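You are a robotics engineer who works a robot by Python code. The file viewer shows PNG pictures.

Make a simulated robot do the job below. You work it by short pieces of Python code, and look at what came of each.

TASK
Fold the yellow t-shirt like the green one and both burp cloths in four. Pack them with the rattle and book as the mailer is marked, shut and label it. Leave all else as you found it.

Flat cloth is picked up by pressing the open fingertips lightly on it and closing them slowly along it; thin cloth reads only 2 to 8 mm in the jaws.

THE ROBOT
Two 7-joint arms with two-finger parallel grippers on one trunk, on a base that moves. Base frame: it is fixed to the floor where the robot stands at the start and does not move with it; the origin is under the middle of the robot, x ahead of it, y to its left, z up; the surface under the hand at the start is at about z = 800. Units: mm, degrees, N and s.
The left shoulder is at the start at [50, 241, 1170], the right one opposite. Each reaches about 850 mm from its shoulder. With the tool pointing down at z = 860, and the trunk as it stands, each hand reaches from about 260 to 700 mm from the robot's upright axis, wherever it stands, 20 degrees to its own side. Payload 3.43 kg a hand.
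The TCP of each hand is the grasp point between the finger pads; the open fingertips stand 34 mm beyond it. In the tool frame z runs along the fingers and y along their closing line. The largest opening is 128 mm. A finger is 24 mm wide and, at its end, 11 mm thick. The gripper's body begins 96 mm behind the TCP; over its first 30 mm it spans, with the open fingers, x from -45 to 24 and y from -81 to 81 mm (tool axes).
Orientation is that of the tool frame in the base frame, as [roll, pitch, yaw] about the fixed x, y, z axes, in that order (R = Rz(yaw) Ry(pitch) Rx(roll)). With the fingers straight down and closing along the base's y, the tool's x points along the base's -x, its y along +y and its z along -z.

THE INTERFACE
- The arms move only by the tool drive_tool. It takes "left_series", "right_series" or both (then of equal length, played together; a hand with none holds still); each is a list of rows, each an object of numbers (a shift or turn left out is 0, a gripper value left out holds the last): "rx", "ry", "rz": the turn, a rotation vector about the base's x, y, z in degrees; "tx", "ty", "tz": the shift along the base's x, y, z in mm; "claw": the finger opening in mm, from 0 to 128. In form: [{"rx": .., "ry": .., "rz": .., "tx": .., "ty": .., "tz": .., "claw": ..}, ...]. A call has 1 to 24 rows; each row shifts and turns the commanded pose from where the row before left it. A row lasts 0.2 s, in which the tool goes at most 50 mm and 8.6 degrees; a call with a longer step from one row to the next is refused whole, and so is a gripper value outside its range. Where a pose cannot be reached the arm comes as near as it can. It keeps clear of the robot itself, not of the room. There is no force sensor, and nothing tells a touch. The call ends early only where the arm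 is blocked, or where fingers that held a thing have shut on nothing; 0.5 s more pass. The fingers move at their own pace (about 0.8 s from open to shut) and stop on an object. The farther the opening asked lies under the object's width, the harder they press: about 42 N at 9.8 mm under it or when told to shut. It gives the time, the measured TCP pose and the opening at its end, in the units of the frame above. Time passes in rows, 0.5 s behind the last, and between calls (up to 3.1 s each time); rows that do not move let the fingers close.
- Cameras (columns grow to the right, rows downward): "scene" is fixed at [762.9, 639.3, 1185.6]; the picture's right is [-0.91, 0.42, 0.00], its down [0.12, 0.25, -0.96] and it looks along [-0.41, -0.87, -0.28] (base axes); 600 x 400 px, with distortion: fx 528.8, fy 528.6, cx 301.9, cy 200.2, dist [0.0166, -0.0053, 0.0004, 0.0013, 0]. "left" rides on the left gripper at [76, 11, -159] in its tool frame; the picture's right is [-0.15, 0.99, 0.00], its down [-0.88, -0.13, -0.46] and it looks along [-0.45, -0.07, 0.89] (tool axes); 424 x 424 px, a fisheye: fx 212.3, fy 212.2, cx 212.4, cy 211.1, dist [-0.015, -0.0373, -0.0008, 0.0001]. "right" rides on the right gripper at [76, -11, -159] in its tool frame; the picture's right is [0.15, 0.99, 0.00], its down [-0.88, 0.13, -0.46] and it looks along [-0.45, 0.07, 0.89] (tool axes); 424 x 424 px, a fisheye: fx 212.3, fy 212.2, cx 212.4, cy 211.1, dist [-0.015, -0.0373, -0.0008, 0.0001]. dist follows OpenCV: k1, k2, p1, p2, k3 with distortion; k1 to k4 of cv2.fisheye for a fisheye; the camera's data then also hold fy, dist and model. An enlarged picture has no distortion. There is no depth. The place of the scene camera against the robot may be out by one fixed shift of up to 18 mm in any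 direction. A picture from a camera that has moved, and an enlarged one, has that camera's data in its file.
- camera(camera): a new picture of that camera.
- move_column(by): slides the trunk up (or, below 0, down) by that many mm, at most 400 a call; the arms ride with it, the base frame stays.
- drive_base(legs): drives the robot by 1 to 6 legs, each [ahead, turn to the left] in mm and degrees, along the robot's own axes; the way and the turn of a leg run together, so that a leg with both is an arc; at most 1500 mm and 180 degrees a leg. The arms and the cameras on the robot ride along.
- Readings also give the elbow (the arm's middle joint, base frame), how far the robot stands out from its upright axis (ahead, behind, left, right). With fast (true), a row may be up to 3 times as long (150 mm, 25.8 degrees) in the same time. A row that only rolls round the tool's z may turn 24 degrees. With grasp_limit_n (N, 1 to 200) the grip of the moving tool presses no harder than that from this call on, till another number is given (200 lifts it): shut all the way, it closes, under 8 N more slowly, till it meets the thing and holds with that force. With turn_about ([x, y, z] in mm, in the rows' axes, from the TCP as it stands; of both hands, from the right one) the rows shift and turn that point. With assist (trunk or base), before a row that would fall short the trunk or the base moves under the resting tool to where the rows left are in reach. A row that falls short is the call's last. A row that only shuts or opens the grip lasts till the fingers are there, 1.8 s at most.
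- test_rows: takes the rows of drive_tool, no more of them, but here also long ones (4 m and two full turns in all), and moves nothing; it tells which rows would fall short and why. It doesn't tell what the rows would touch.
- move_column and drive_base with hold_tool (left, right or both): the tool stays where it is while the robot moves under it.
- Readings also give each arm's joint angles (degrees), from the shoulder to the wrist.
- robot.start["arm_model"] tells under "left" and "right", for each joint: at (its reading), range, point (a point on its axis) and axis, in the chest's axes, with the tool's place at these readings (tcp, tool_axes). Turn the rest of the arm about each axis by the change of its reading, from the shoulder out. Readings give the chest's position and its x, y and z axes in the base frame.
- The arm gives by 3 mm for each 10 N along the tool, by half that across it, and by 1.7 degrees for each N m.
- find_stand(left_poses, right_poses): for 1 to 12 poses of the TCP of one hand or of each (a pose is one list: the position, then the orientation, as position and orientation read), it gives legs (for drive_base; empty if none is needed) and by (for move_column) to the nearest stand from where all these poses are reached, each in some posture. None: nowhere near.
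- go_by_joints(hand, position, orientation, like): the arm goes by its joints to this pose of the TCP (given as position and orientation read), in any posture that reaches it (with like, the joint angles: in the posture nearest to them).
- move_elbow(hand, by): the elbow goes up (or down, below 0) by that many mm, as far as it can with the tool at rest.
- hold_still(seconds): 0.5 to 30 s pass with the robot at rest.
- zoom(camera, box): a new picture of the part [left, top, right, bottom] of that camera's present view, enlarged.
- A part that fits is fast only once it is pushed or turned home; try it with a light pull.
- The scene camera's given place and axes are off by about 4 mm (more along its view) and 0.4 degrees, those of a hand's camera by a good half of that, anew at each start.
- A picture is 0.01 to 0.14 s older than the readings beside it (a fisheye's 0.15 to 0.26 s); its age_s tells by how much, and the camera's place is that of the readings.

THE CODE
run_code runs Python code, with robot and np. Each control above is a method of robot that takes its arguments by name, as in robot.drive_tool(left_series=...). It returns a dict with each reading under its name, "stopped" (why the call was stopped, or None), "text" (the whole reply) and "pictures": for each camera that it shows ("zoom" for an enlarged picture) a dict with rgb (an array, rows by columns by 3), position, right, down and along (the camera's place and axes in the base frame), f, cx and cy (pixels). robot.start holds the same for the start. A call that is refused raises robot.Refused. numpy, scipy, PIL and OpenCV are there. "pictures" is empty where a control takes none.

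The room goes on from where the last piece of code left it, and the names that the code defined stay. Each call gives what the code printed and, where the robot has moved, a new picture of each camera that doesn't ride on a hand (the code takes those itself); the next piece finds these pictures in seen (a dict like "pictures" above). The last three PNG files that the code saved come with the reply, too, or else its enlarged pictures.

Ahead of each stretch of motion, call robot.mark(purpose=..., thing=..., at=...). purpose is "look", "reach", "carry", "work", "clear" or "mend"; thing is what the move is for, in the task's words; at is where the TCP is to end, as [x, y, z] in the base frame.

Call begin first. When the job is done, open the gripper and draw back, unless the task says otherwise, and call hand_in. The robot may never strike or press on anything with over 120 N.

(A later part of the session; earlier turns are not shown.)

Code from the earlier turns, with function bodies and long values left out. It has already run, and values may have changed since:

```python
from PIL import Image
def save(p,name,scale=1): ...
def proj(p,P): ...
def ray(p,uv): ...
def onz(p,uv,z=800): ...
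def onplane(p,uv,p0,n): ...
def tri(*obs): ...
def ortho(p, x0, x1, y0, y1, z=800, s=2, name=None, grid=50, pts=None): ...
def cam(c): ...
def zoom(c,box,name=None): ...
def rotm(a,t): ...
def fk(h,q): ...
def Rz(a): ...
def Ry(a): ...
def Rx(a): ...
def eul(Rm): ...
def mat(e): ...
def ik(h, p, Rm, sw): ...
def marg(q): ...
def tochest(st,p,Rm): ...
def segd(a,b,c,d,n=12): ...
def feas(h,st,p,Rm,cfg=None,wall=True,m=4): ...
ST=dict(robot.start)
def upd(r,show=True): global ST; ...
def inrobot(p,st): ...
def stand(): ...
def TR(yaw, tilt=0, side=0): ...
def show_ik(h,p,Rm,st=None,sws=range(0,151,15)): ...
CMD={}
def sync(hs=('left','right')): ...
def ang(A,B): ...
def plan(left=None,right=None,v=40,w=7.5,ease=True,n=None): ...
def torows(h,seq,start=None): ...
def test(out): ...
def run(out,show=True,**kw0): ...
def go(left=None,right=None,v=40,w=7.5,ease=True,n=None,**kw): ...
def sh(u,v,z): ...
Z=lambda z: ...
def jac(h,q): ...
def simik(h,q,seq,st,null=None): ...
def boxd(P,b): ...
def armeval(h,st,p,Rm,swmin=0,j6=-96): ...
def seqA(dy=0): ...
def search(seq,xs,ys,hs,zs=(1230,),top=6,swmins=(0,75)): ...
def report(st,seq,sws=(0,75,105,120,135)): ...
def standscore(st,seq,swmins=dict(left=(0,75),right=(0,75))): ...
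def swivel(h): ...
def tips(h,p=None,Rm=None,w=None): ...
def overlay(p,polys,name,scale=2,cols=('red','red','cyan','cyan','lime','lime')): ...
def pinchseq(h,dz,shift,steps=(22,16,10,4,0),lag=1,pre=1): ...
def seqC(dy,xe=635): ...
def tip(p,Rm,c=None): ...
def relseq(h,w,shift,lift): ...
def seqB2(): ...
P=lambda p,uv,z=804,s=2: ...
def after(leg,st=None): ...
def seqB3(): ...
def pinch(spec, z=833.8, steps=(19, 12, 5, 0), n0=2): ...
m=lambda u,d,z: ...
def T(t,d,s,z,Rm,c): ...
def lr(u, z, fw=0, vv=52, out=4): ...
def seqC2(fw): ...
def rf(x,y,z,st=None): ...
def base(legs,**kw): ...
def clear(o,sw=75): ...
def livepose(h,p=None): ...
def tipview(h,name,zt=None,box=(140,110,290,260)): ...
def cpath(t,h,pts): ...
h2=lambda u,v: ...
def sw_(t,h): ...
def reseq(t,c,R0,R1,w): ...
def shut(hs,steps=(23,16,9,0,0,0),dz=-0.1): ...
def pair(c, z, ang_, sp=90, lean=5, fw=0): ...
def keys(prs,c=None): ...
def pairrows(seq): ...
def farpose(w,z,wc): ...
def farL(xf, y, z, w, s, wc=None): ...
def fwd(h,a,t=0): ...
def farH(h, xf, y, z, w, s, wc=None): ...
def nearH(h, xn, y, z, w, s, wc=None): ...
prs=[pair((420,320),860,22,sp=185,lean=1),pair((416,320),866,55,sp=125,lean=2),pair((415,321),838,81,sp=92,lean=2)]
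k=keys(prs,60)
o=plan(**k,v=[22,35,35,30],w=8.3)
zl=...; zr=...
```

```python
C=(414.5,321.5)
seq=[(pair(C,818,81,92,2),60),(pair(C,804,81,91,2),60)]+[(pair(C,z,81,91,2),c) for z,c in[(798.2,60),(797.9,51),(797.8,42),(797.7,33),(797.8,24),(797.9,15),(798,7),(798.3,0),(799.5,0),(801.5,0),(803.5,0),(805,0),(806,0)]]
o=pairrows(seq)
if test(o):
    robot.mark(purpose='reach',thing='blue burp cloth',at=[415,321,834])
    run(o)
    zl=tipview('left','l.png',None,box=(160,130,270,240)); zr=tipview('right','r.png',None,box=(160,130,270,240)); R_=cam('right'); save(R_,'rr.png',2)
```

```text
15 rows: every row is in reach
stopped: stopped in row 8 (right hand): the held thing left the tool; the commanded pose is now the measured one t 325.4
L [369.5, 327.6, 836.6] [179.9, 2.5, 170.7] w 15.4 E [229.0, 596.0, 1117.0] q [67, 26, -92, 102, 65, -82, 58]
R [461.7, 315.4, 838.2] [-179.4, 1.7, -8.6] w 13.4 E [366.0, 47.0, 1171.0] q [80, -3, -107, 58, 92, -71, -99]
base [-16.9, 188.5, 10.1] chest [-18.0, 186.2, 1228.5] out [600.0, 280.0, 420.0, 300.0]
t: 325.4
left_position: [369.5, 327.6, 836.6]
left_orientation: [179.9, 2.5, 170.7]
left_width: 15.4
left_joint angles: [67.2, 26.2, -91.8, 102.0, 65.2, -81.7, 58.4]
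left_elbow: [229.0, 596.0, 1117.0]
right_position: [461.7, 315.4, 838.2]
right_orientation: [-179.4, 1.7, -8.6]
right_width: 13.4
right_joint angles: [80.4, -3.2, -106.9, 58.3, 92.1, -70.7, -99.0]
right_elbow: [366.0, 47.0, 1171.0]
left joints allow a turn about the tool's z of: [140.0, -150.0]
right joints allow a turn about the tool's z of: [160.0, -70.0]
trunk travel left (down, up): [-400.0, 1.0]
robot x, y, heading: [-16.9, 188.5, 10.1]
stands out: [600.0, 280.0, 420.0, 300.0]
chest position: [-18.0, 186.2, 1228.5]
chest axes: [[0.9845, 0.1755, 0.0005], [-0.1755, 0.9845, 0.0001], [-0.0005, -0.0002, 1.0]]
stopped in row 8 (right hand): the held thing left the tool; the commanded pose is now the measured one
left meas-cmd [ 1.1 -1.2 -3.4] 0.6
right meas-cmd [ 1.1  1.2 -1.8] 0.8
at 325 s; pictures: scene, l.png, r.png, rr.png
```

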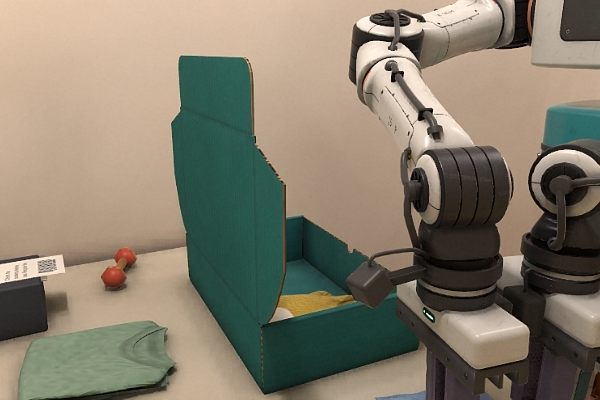

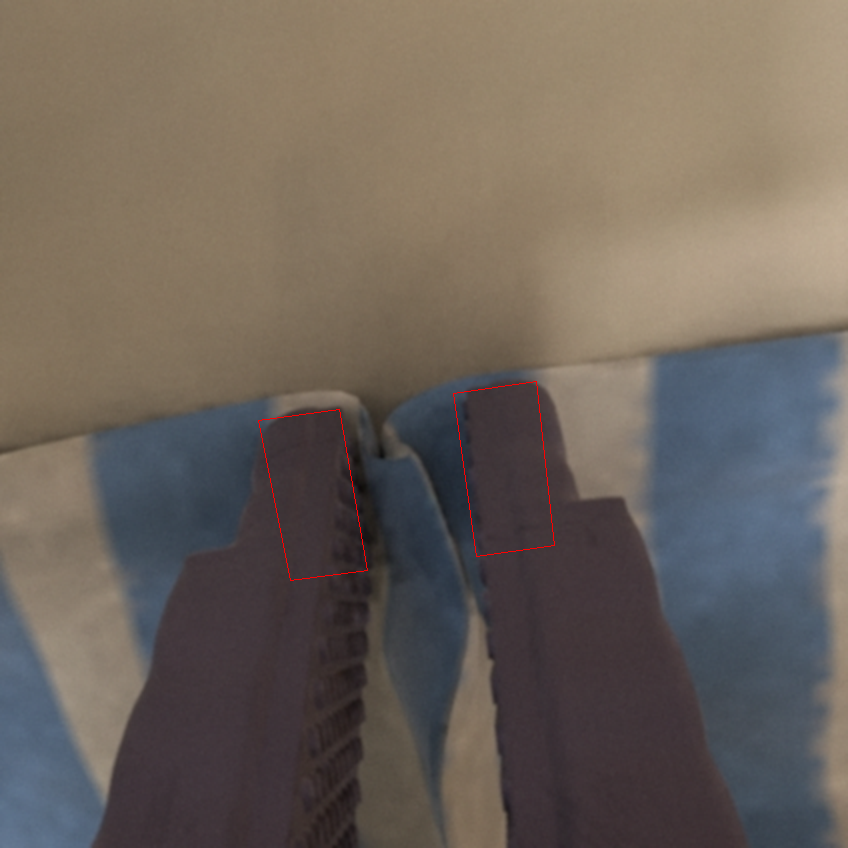

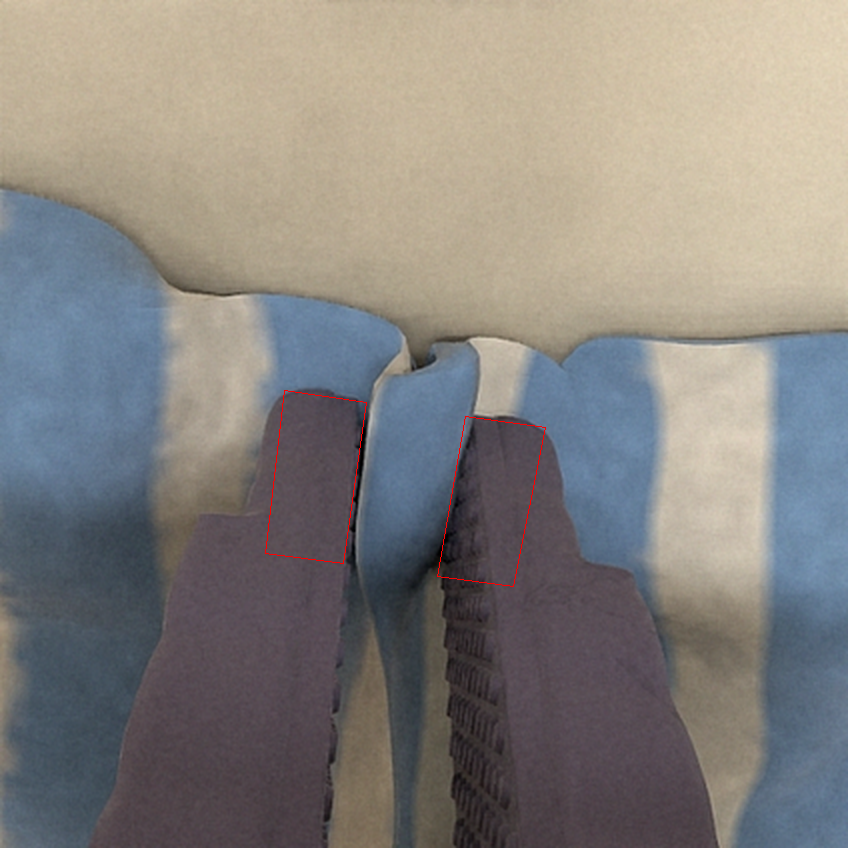

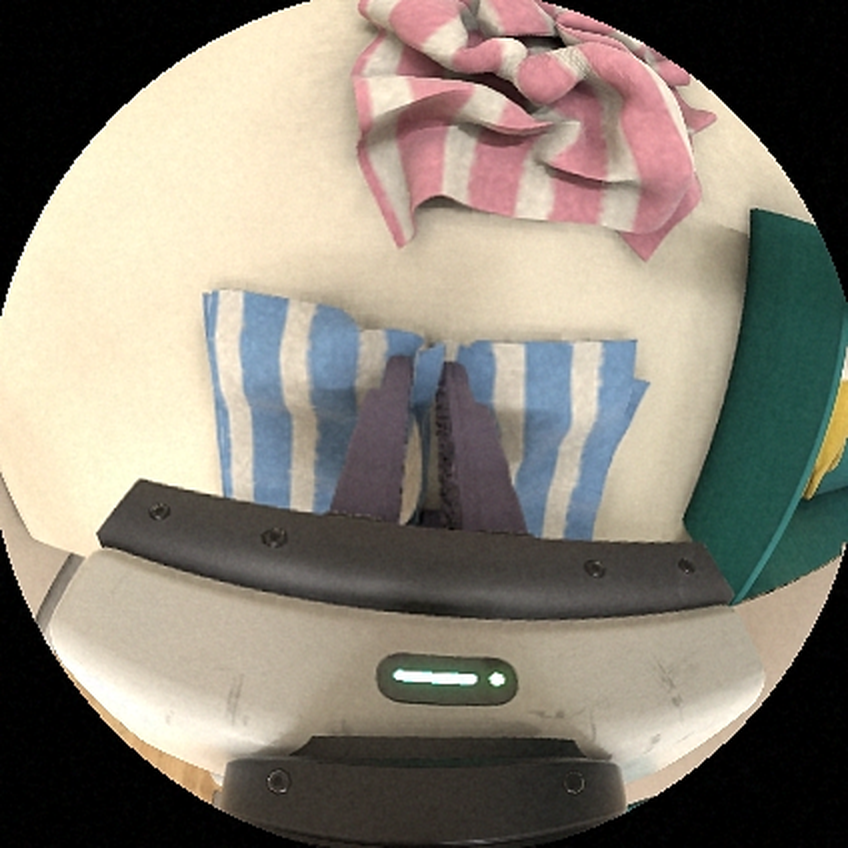

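```python
def resync():
    for h in CMD: CMD[h][0]=np.array(ST[h+'_position'],float);CMD[h][1]=mat(ST[h+'_orientation'])
resync()
o={h:[(CMD[h][0]+Z(dz),CMD[h][1],c) for dz,c in[(-0.8,6),(-0.9,0),(-0.7,0),(-0.3,0),(0.8,0),(2,0),(3,0)]] for h in CMD}
r=run(o)
if not r['stopped']:
    robot.mark(purpose='work',thing='blue burp cloth',at=[415,321,875])
    go(**keys([pair(C,842,81,92,2)],0),v=18)
    zl=tipview('left','l.png',None,box=(160,130,270,240)); zr=tipview('right','r.png',None,box=(160,130,270,240)); save(zoom('scene',[360,300,560,400]),'s.png',1.5)
```

```text
stopped: stopped in row 1 (right hand): the held thing left the tool; the commanded pose is now the measured one t 326.9
L [369.5, 327.7, 836.3] [179.9, 2.6, 170.7] w 5.8 E [228.0, 596.0, 1116.0] q [67, 26, -92, 102, 65, -82, 59]
R [462.1, 315.6, 838.9] [-179.2, 2.0, -8.6] w 6.1 E [366.0, 46.0, 1171.0] q [80, -3, -107, 58, 92, -71, -99]
base [-16.9, 188.5, 10.1] chest [-17.5, 186.3, 1228.6] out [600.0, 280.0, 420.0, 290.0]
t: 326.9
left_position: [369.5, 327.7, 836.3]
left_orientation: [179.9, 2.6, 170.7]
left_width: 5.8
left_joint angles: [67.1, 26.2, -91.8, 102.2, 64.9, -81.7, 58.6]
left_elbow: [228.0, 596.0, 1116.0]
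right_position: [462.1, 315.6, 838.9]
right_orientation: [-179.2, 2.0, -8.6]
right_width: 6.1
right_joint angles: [80.3, -3.0, -106.6, 58.1, 92.3, -70.9, -99.4]
right_elbow: [366.0, 46.0, 1171.0]
left joints allow a turn about the tool's z of: [140.0, -150.0]
right joints allow a turn about the tool's z of: [160.0, -70.0]
trunk travel left (down, up): [-400.0, 1.0]
robot x, y, heading: [-16.9, 188.5, 10.1]
stands out: [600.0, 280.0, 420.0, 290.0]
chest position: [-17.5, 186.3, 1228.6]
chest axes: [[0.9845, 0.1756, 0.0001], [-0.1756, 0.9845, 0.0], [-0.0001, 0.0, 1.0]]
stopped in row 1 (right hand): the held thing left the tool; the commanded pose is now the measured one
left meas-cmd [ 0.   0.1 -3.3] 0.1
right meas-cmd [ 0.4  0.2 -2.3] 0.4
at 327 s; pictures: scene
```

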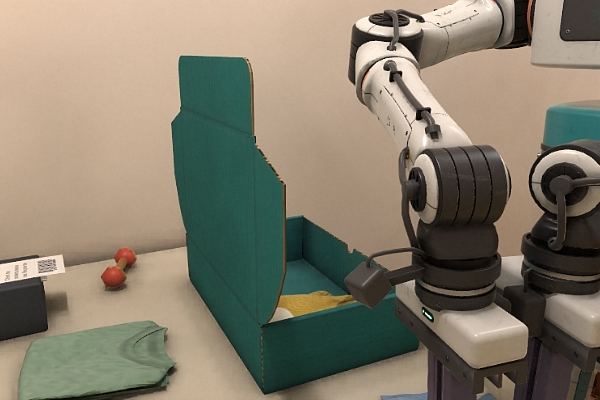

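```python
resync()
o={h:[(CMD[h][0]+Z(dz),CMD[h][1],c) for dz,c in[(0.2,0),(0.8,0),(1.6,0),(2.5,0)]] for h in CMD}
r=run(o)
if not r['stopped']:
    robot.mark(purpose='work',thing='blue burp cloth',at=[415,321,875])
    go(**keys([pair(C,842,81,92,2)],0),v=18)
    zl=tipview('left','l.png',None,box=(160,130,270,240)); zr=tipview('right','r.png',None,box=(160,130,270,240)); save(zoom('scene',[360,300,560,400]),'s.png',1.5)
```

```text
stopped: None t 328.0
L [369.5, 327.5, 838.6] [179.9, 2.6, 170.7] w 5.8 E [229.0, 596.0, 1117.0] q [67, 26, -92, 102, 65, -82, 59]
R [461.8, 315.6, 841.4] [-179.2, 2.0, -8.6] w 5.8 E [367.0, 45.0, 1172.0] q [80, -3, -106, 58, 92, -71, -99]
base [-16.9, 188.5, 10.1] chest [-17.5, 186.3, 1228.7] out [600.0, 280.0, 420.0, 290.0]
left meas-cmd [ 0.  -0.2 -0.2] 0.0
right meas-cmd [-0.3  0.   0. ] 0.0
4 rows: every row is in reach
stopped: None t 329.1
L [368.1, 329.5, 875.9] [179.8, 2.3, 170.7] w 5.8 E [232.0, 602.0, 1133.0] q [70, 27, -89, 106, 69, -86, 59]
R [462.1, 314.6, 875.7] [179.9, 2.2, -9.1] w 5.8 E [371.0, 41.0, 1190.0] q [84, -2, -104, 61, 94, -75, -98]
base [-16.9, 188.5, 10.1] chest [-17.5, 186.4, 1228.7] out [600.0, 280.0, 420.0, 290.0]
left meas-cmd [ 0.2  0.6 -0.1] 0.5
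right meas-cmd [ 1.   0.5 -0.3] 0.2
at 329 s; pictures: scene, l.png, r.png, s.png
```

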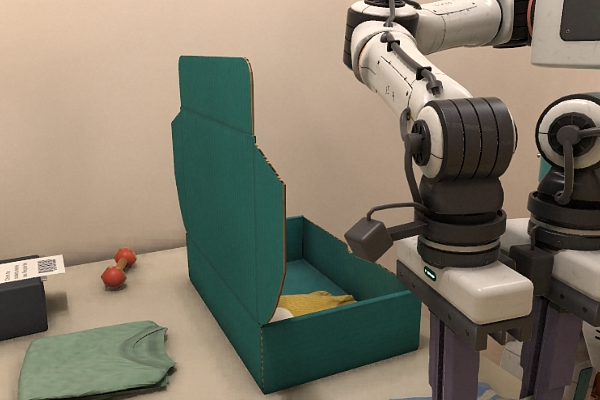

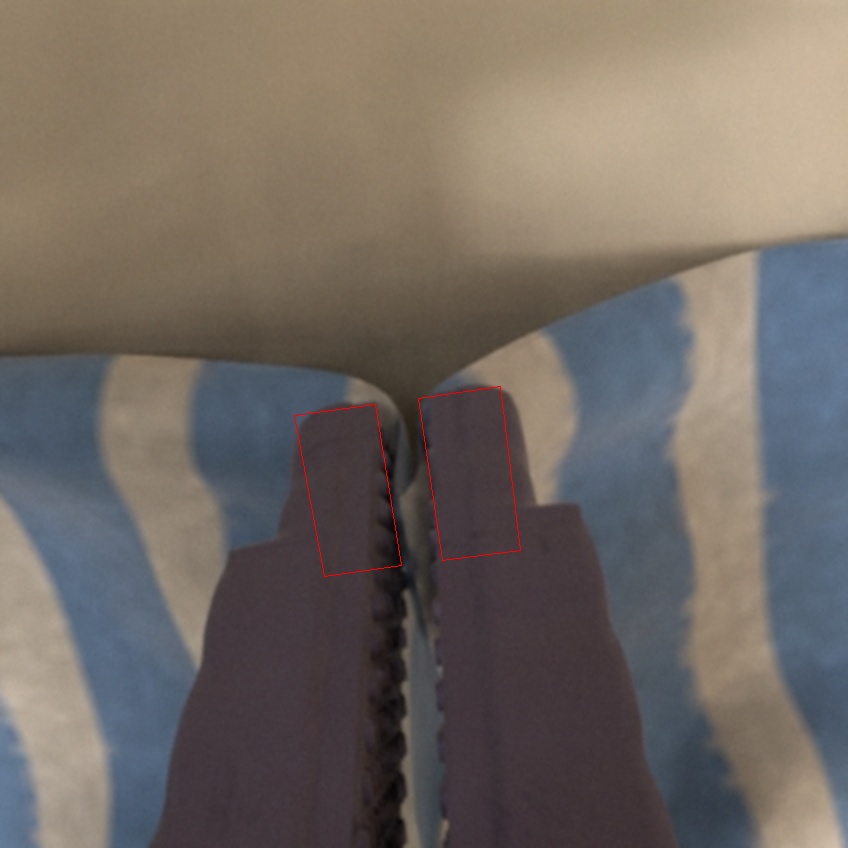

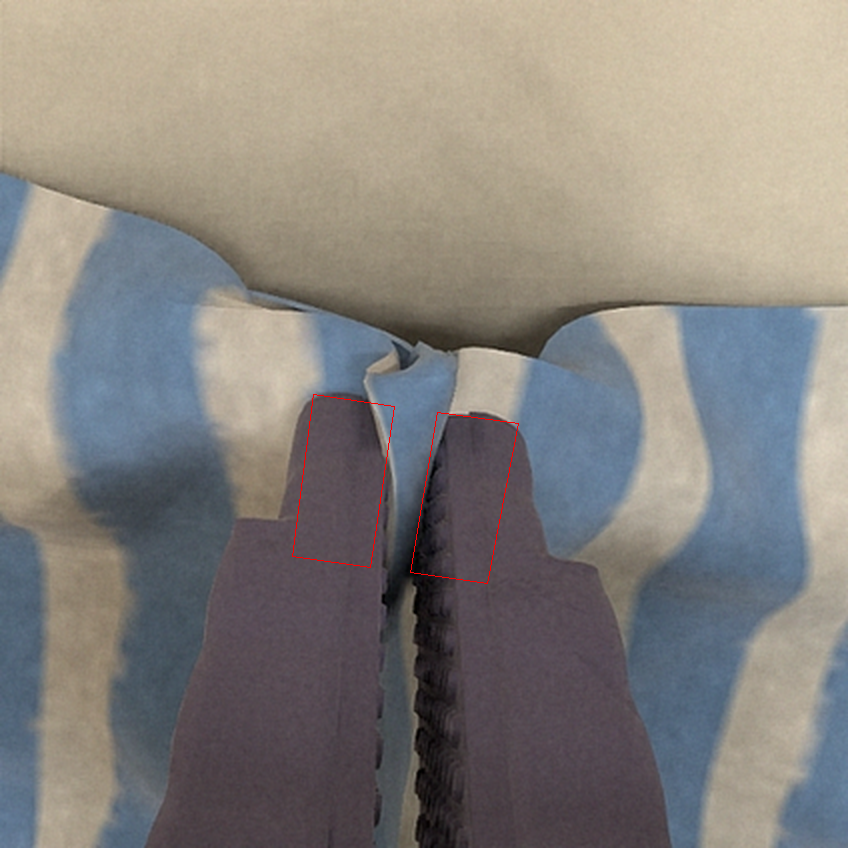

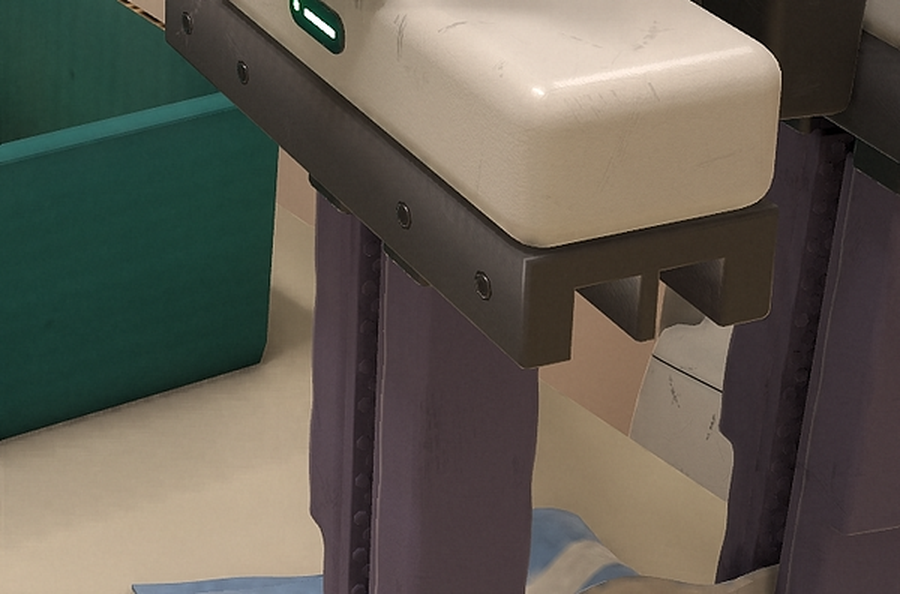

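```python
print(CMD['left'][2],CMD['right'][2]); print(torows('left',[(CMD['left'][0],CMD['left'][1],0)]))
```

```text
0 0
([{'tx': 0.0, 'ty': 0.0, 'tz': 0.0, 'rx': 0.0, 'ry': 0.0, 'rz': 0.0}], [array([367.89436225, 328.88160785, 875.97928812]), array([[-9.87086668e-01,  1.56434465e-01,  3.44698260e-02],
       [ 1.56339169e-01,  9.87688341e-01, -5.45948410e-03],
       [-3.48994967e-02,  4.33680869e-19, -9.99390827e-01]]), 0])
at 329 s; pictures: none, as the robot has not moved
```

```python
def resync():
    for h in CMD: CMD[h][0]=np.array(ST[h+'_position'],float);CMD[h][1]=mat(ST[h+'_orientation']);CMD[h][2]=ST[h+'_width']+3.01
for h in CMD: CMD[h][2]=6
r=run({h:[(CMD[h][0]+Z(dz),CMD[h][1],0) for dz in(0.3,0.6,1)] for h in CMD})
if r['stopped']: resync()
zr=tipview('right','r.png',None,box=(160,130,270,240))
```

```text
stopped: None t 330.8
L [367.7, 328.6, 876.8] [179.8, 2.3, 171.2] w 3.2 E [232.0, 601.0, 1133.0] q [70, 27, -89, 106, 69, -86, 60]
R [461.6, 313.7, 876.7] [179.9, 2.2, -9.1] w 3.8 E [371.0, 40.0, 1191.0] q [84, -2, -104, 62, 94, -75, -98]
base [-16.9, 188.5, 10.1] chest [-17.5, 186.3, 1228.7] out [600.0, 280.0, 420.0, 290.0]
left meas-cmd [-0.2 -0.3 -0.2] 0.4
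right meas-cmd [ 0.5 -0.4 -0.3] 0.2
at 331 s; pictures: scene, r.png
```

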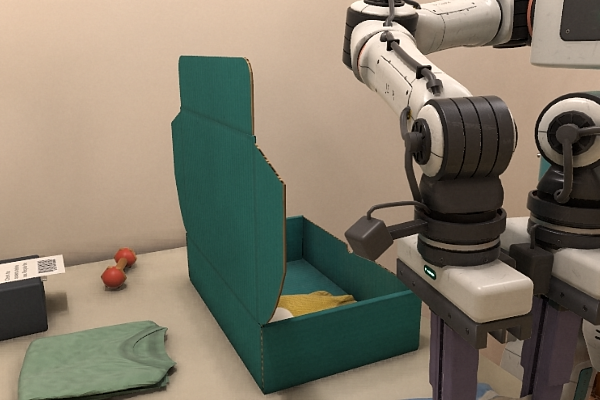

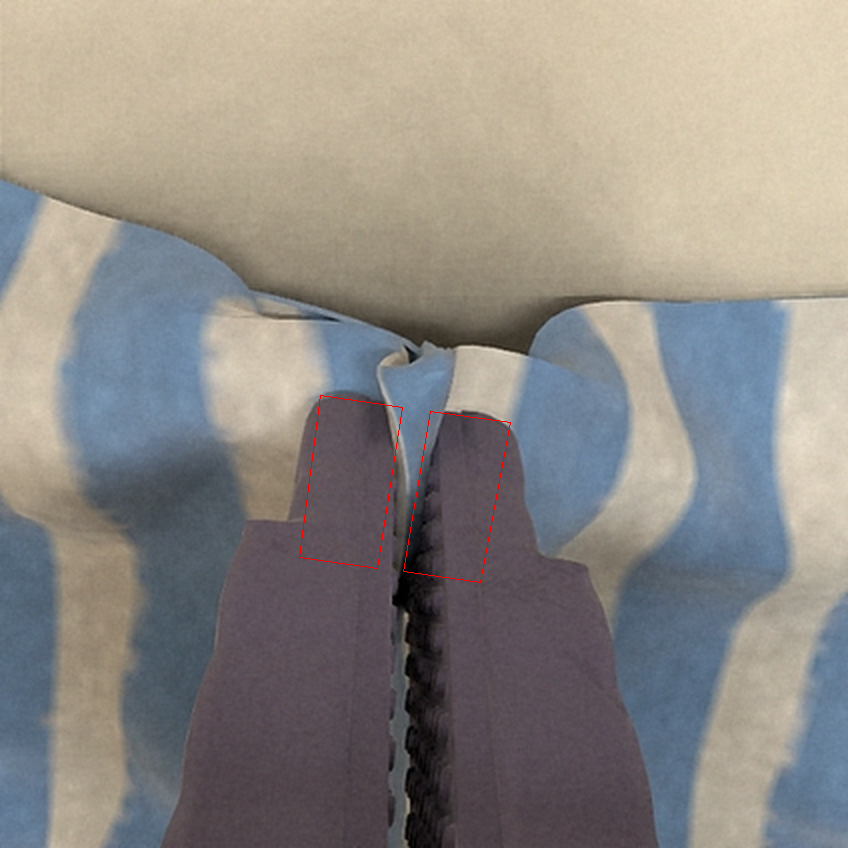

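```python
o=plan(**keys([pair((414,318),925,79,93,2.5),pair((400,235),1012,44,93,2.5)],0),v=[30,38],w=8)
clear(o)
if test(o):
    robot.mark(purpose='work',thing='blue burp cloth',at=[400,235,1046])
    run(o)
S=cam('scene')
zs=zoom('scene',[340,170,600,400]); save(zs,'s.png',2)
zl=tipview('left','l.png',None,box=(150,110,280,240)); zr=tipview('right','r.png',None,box=(150,110,280,240))
```

```text
left [142, 142, 139, 140, 143, 153, 166, 182, 188] frame
right [87, 97, 102, 99, 98, 101, 108, 117, 123] flap
9 rows: every row is in reach
stopped: None t 333.1
L [366.4, 269.5, 1046.1] [179.7, 2.8, 134.1] w 3.2 E [273.0, 559.0, 1220.0] q [88, 17, -78, 105, 89, -100, 31]
R [433.3, 200.8, 1046.2] [179.9, 2.3, -45.9] w 3.5 E [372.0, -98.0, 1296.0] q [104, 24, -98, 96, 104, -85, -54]
base [-16.9, 188.6, 10.1] chest [-17.6, 186.5, 1228.7] out [530.0, 280.0, 370.0, 410.0]
left meas-cmd [-0.3 -0.   0.1] 0.4
right meas-cmd [-0.   0.3  0.2] 0.2
at 334 s; pictures: scene, s.png, l.png, r.png
```

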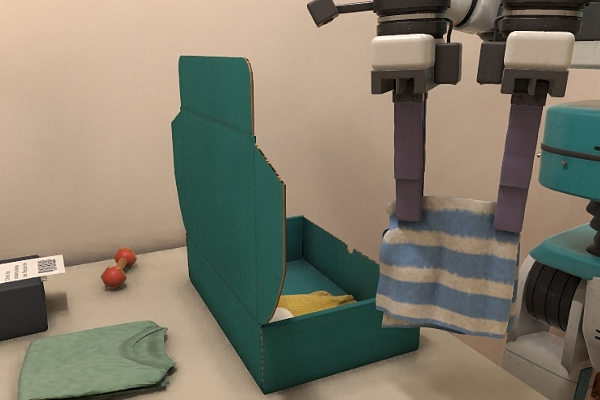

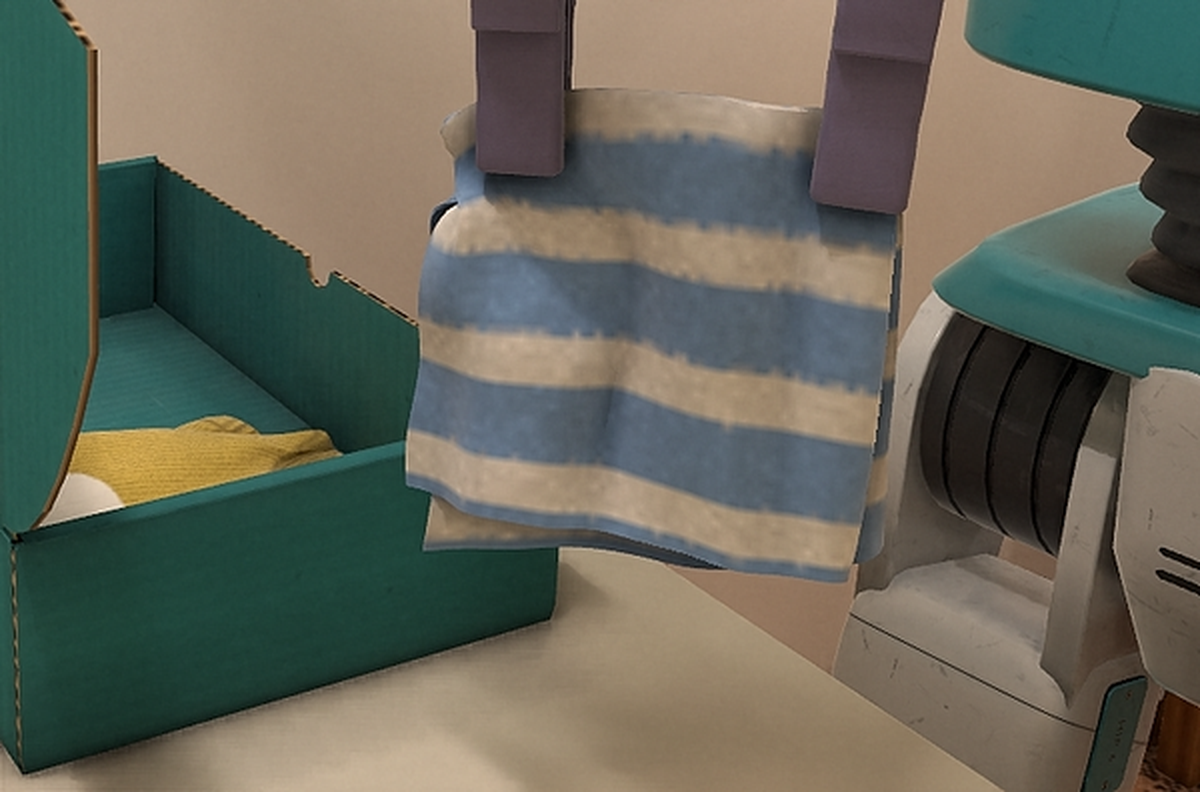

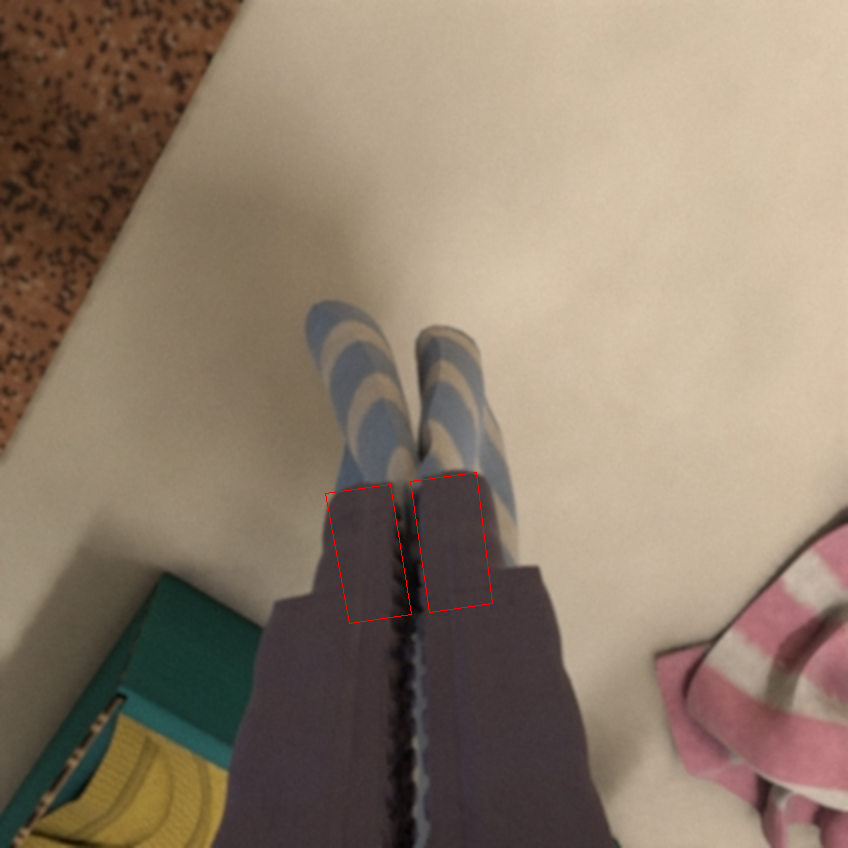

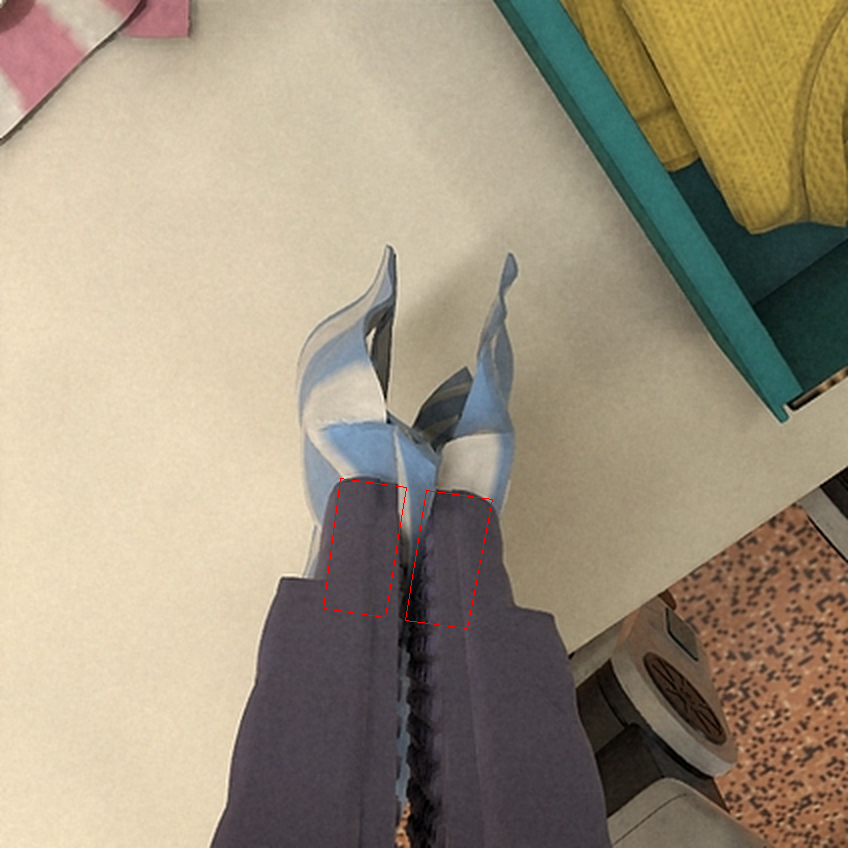

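```python
robot.mark(purpose='carry',thing='blue burp cloth',at=[324,-56,1046])
r=base([[0,-42]]); print(r['stopped'])
L=cam('left'); R_=cam('right'); save(L,'l.png',2); save(R_,'r.png',2)
```

```text
stopped: None t 337.1
L [325.4, -6.3, 1045.5] [-179.9, 2.7, 92.4] w 3.5 E [447.0, 273.0, 1219.0] q [87, 18, -78, 105, 89, -100, 30]
R [329.4, -101.5, 1045.4] [179.9, 2.3, -87.6] w 3.5 E [85.0, -285.0, 1295.0] q [104, 24, -98, 96, 104, -85, -53]
base [-17.9, 184.6, -31.4] chest [-17.5, 186.3, 1228.7] out [520.0, 280.0, 370.0, 410.0]
None
at 337 s; pictures: scene, l.png, r.png
```

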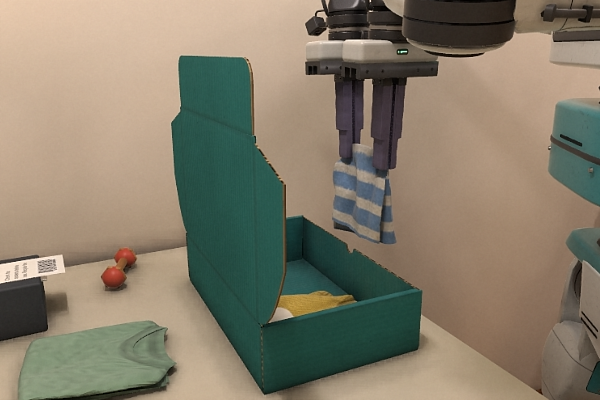

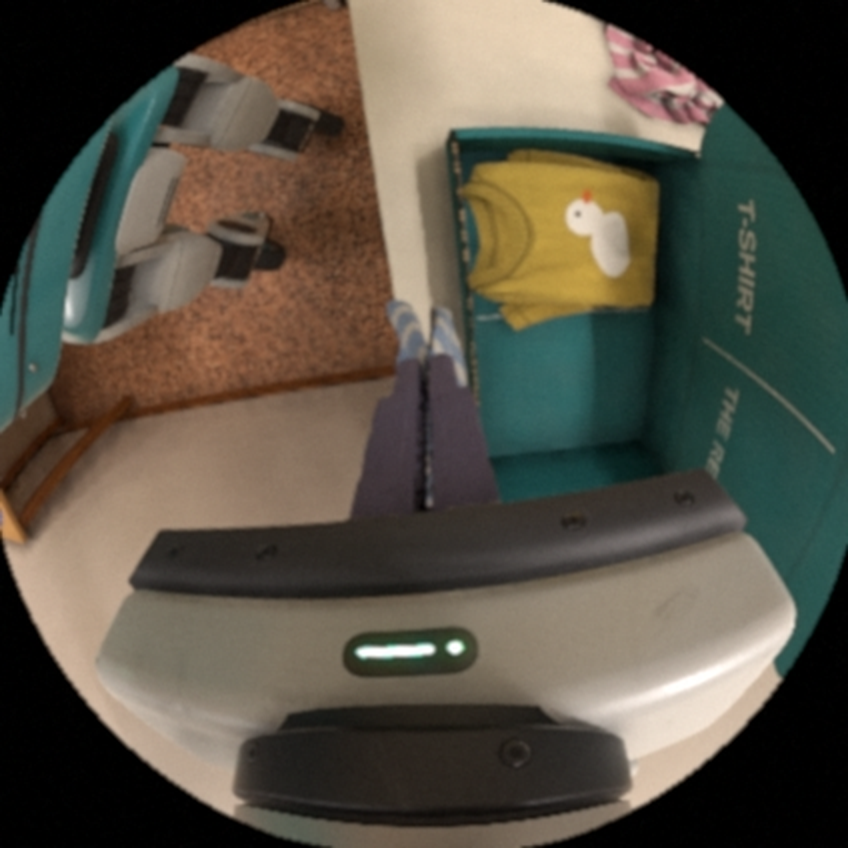

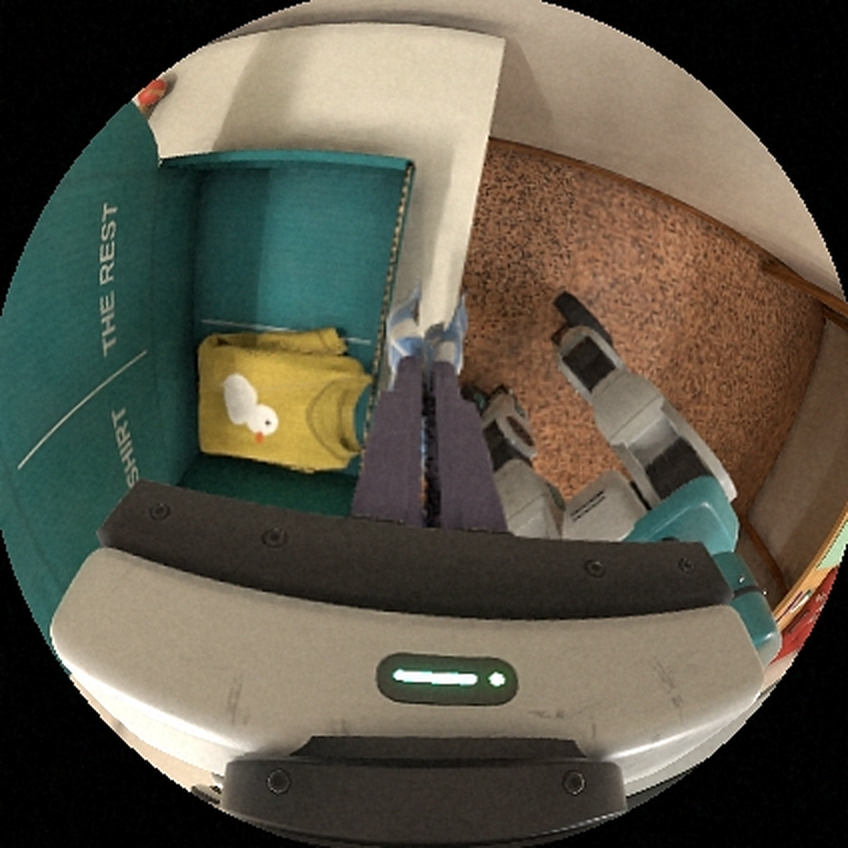

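```python
ortho(L,330,620,-250,170,803,2,'a.png'); ortho(R_,330,620,-250,170,803,2,'b.png')
Image.fromarray(np.vstack([np.array(Image.open('a.png')),np.array(Image.open('b.png'))])).save('o.png')
print('rim front right',P(R_,(412,160),883),'rim back right',P(R_,(160,158),883),'rim front left',P(L,(452,130),883),P(L,(700,152),883))
print('cloth right corners',P(R_,(420,280),900),P(R_,(465,290),900),'left',P(L,(392,300),900),P(L,(440,308),900))
```

```text
rim front right [ 361.5 -217.5  883. ] rim back right [ 579.7 -216.6  883. ] rim front left [360.9 132.8 883. ] [577.9 135.4 883. ]
cloth right corners [ 338.9 -130.   900. ] [ 305.9 -129.1  900. ] left [304.6   9.  900. ] [338.4  -0.9 900. ]
at 337 s; pictures: a.png, b.png, o.png
```

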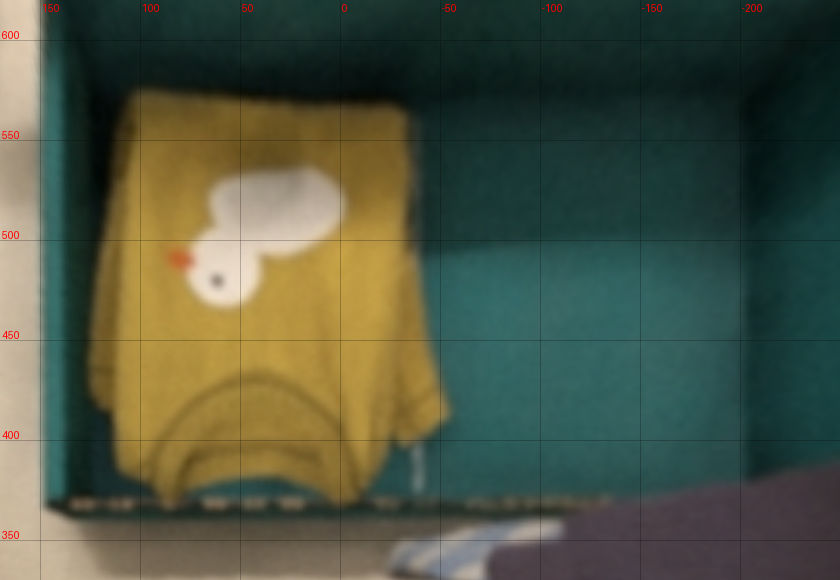

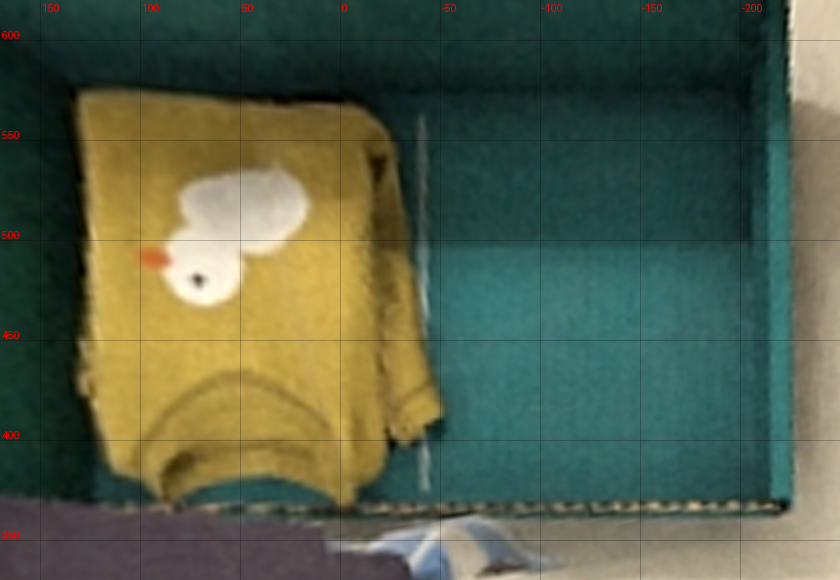

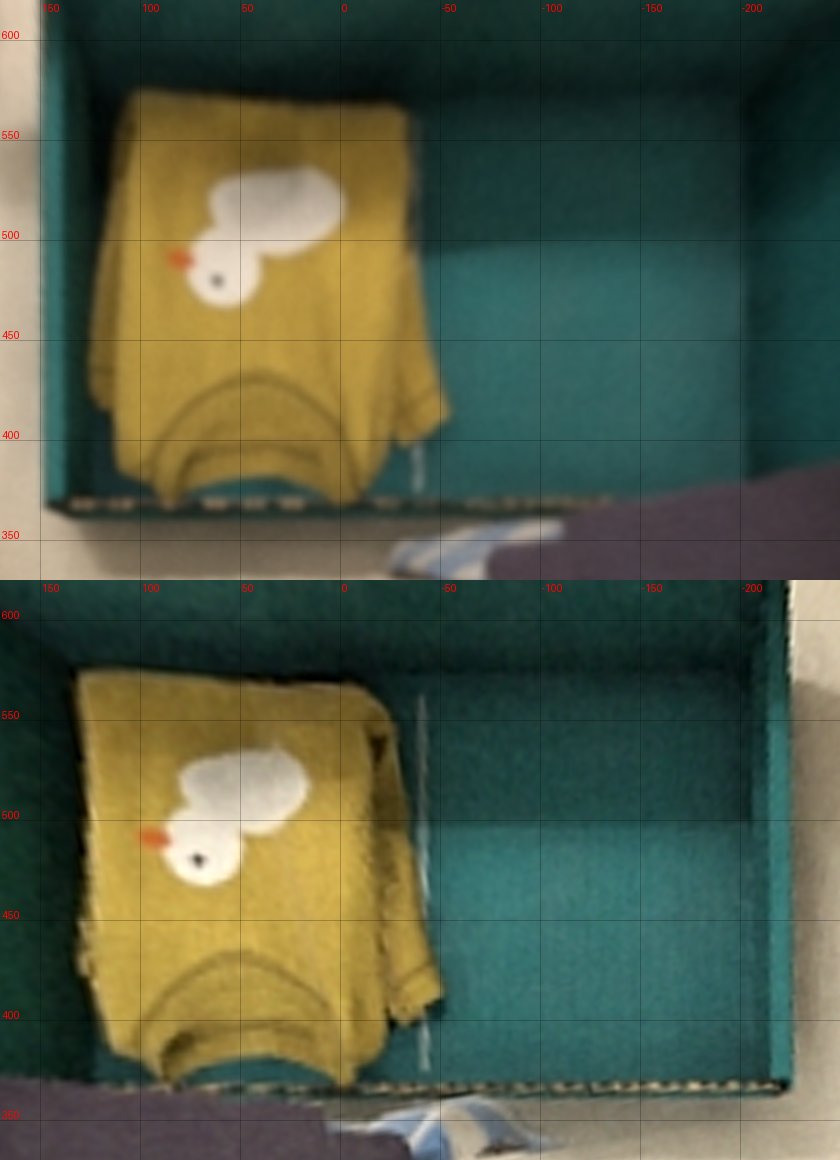

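```python
Y=-118
def pr_(x,z,fw,y=Y,a=0): return pair((x,y),z,a,93,2.5,fw)
prs=[pr_(430,1014,12,-102,1),pr_(522,992,26),pr_(545,945,30),pr_(536,916,30),pr_(505,895,29),pr_(465,855,27),pr_(438,822,25),pr_(432,813,25)]
o=plan(**keys(prs,0),v=[36,32,24,16,20,24,22,14],w=7)
clear(o); ok=test(o)
for h in o: print(h,[np.round(p).astype(int).tolist() for p,_,_ in o[h]][::3])
```

```text
left [127, 123, 120, 117, 112, 102, 99, 97, 99, 97, 97, 97, 97, 99, 101, 104, 107, 109] flap
right [51, 54, 61, 66, 73, 78, 81, 86, 86, 84, 80, 71, 64, 59, 56, 54, 53, 53] rwall
18 rows: every row is in reach
left [[342, -16, 1046], [437, -58, 1046], [515, -70, 1012], [523, -70, 953], [479, -70, 916], [432, -70, 864]]
right [[345, -112, 1046], [438, -154, 1046], [515, -166, 1012], [523, -166, 953], [479, -166, 916], [432, -166, 864]]
at 339 s; pictures: scene
```

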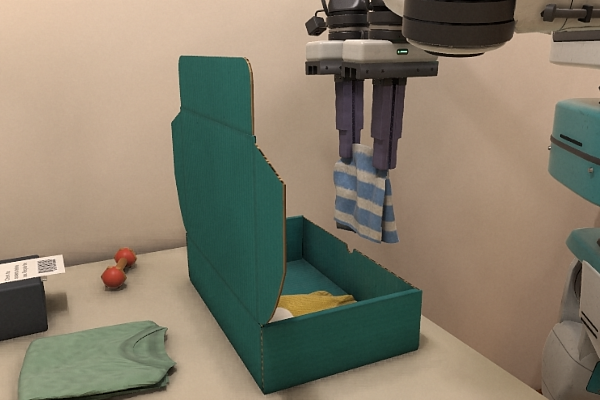

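```python
robot.mark(purpose='carry',thing='blue burp cloth',at=[418,-118,844])
go(**keys(prs[:3],0),v=[36,32,24],w=7)
S=cam('scene')
zl=tipview('left','l.png',None,box=(120,110,290,280)); zr=tipview('right','r.png',None,box=(140,110,310,280))
```

```text
9 rows: every row is in reach
stopped: None t 341.0
L [527.5, -69.9, 974.1] [149.8, 2.2, 88.9] w 3.2 E [434.0, 238.0, 1211.0] q [87, 11, -95, 78, 58, -86, 11]
R [528.0, -165.7, 973.7] [-150.0, 1.9, -88.7] w 3.2 E [125.0, -259.0, 1222.0] q [90, 16, -99, 68, 83, -53, -66]
base [-17.9, 184.6, -31.4] chest [-17.5, 186.3, 1227.2] out [680.0, 280.0, 340.0, 370.0]
left meas-cmd [-0.5  0.1 -0.3] 0.2
right meas-cmd [-0.   0.3 -0.7] 0.3
at 342 s; pictures: scene, l.png, r.png
```

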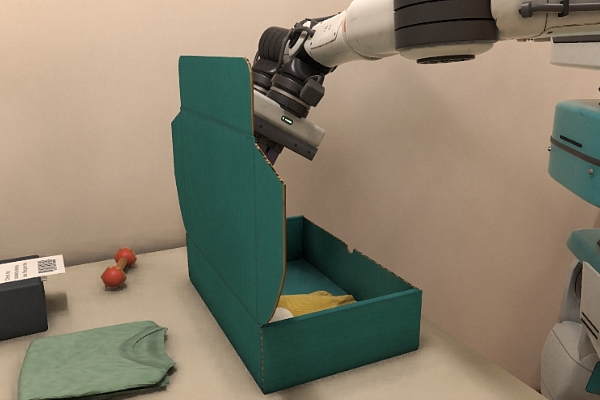

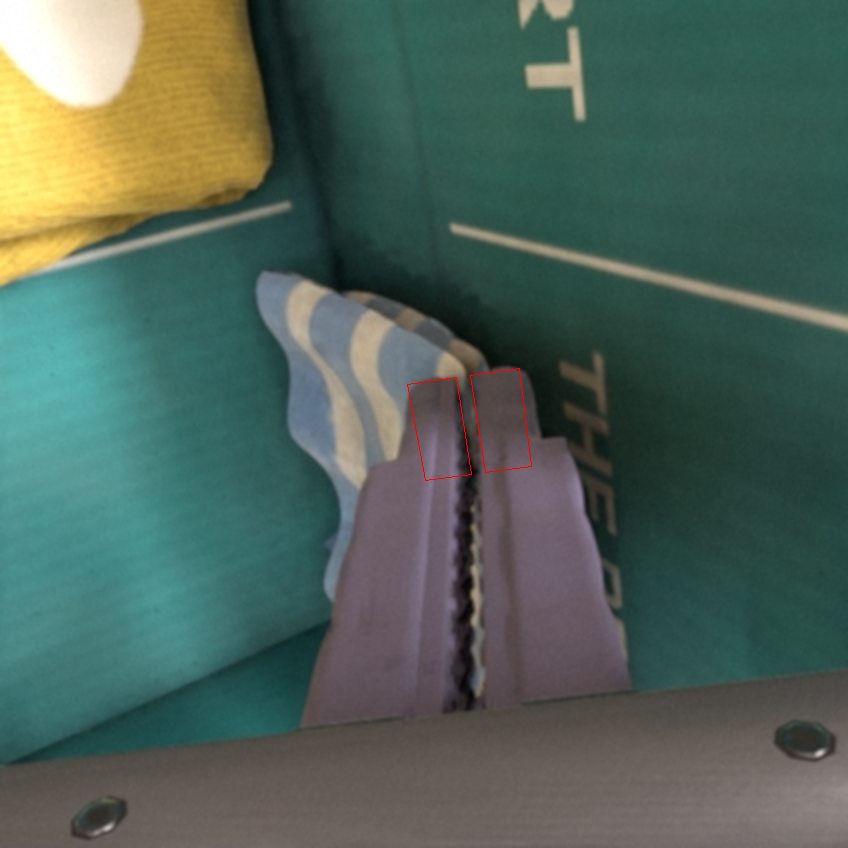

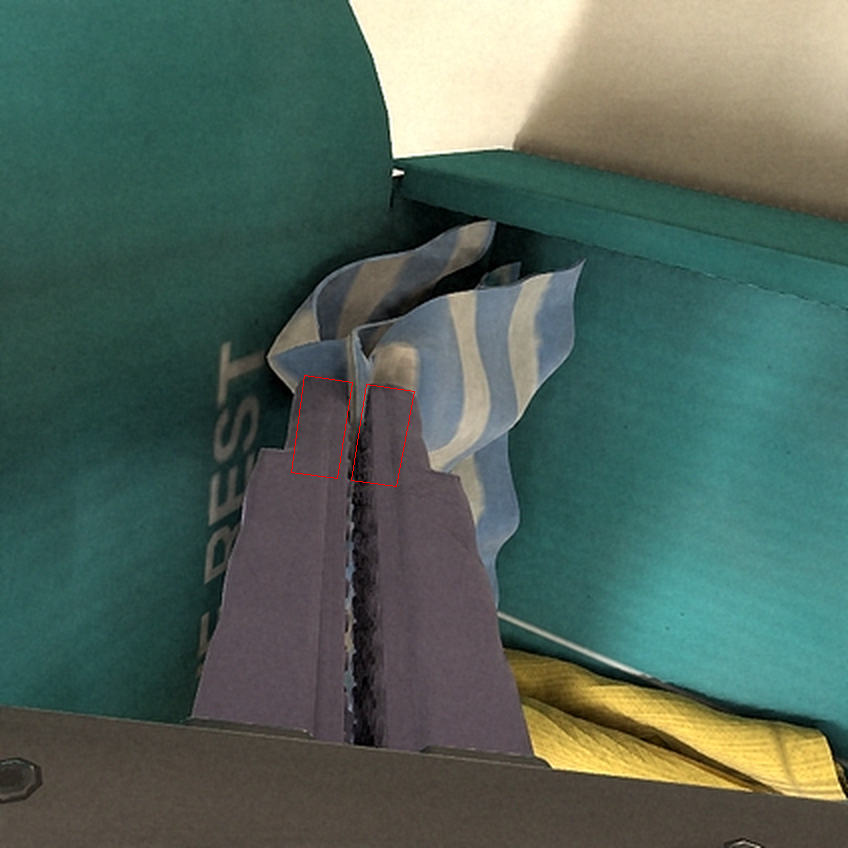

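```python
prs=[pr_(538,914,30,-117),pr_(510,898,29,-116),pr_(470,864,28,-116),pr_(440,828,26,-116),pr_(432,815,25,-116)]
go(**keys(prs,0),v=[16,18,22,22,14],w=7)
zl=tipview('left','l.png',None,box=(130,110,330,310)); zr=tipview('right','r.png',None,box=(100,110,300,310))
```

```text
11 rows: every row is in reach
stopped: None t 345.0
L [417.1, -68.7, 846.1] [155.0, 2.1, 88.9] w 3.2 E [408.0, 216.0, 1140.0] q [74, 5, -101, 82, 51, -84, 26]
R [417.4, -163.7, 846.8] [-154.8, 2.3, -88.9] w 3.2 E [70.0, -299.9, 1177.0] q [81, 28, -108, 87, 67, -45, -51]
base [-17.8, 184.6, -31.4] chest [-17.6, 186.4, 1229.1] out [580.0, 280.0, 310.0, 440.0]
left meas-cmd [-0.5 -0.7  0.3] 0.2
right meas-cmd [-0.2  0.3  1. ] 0.2
at 345 s; pictures: scene, l.png, r.png
```

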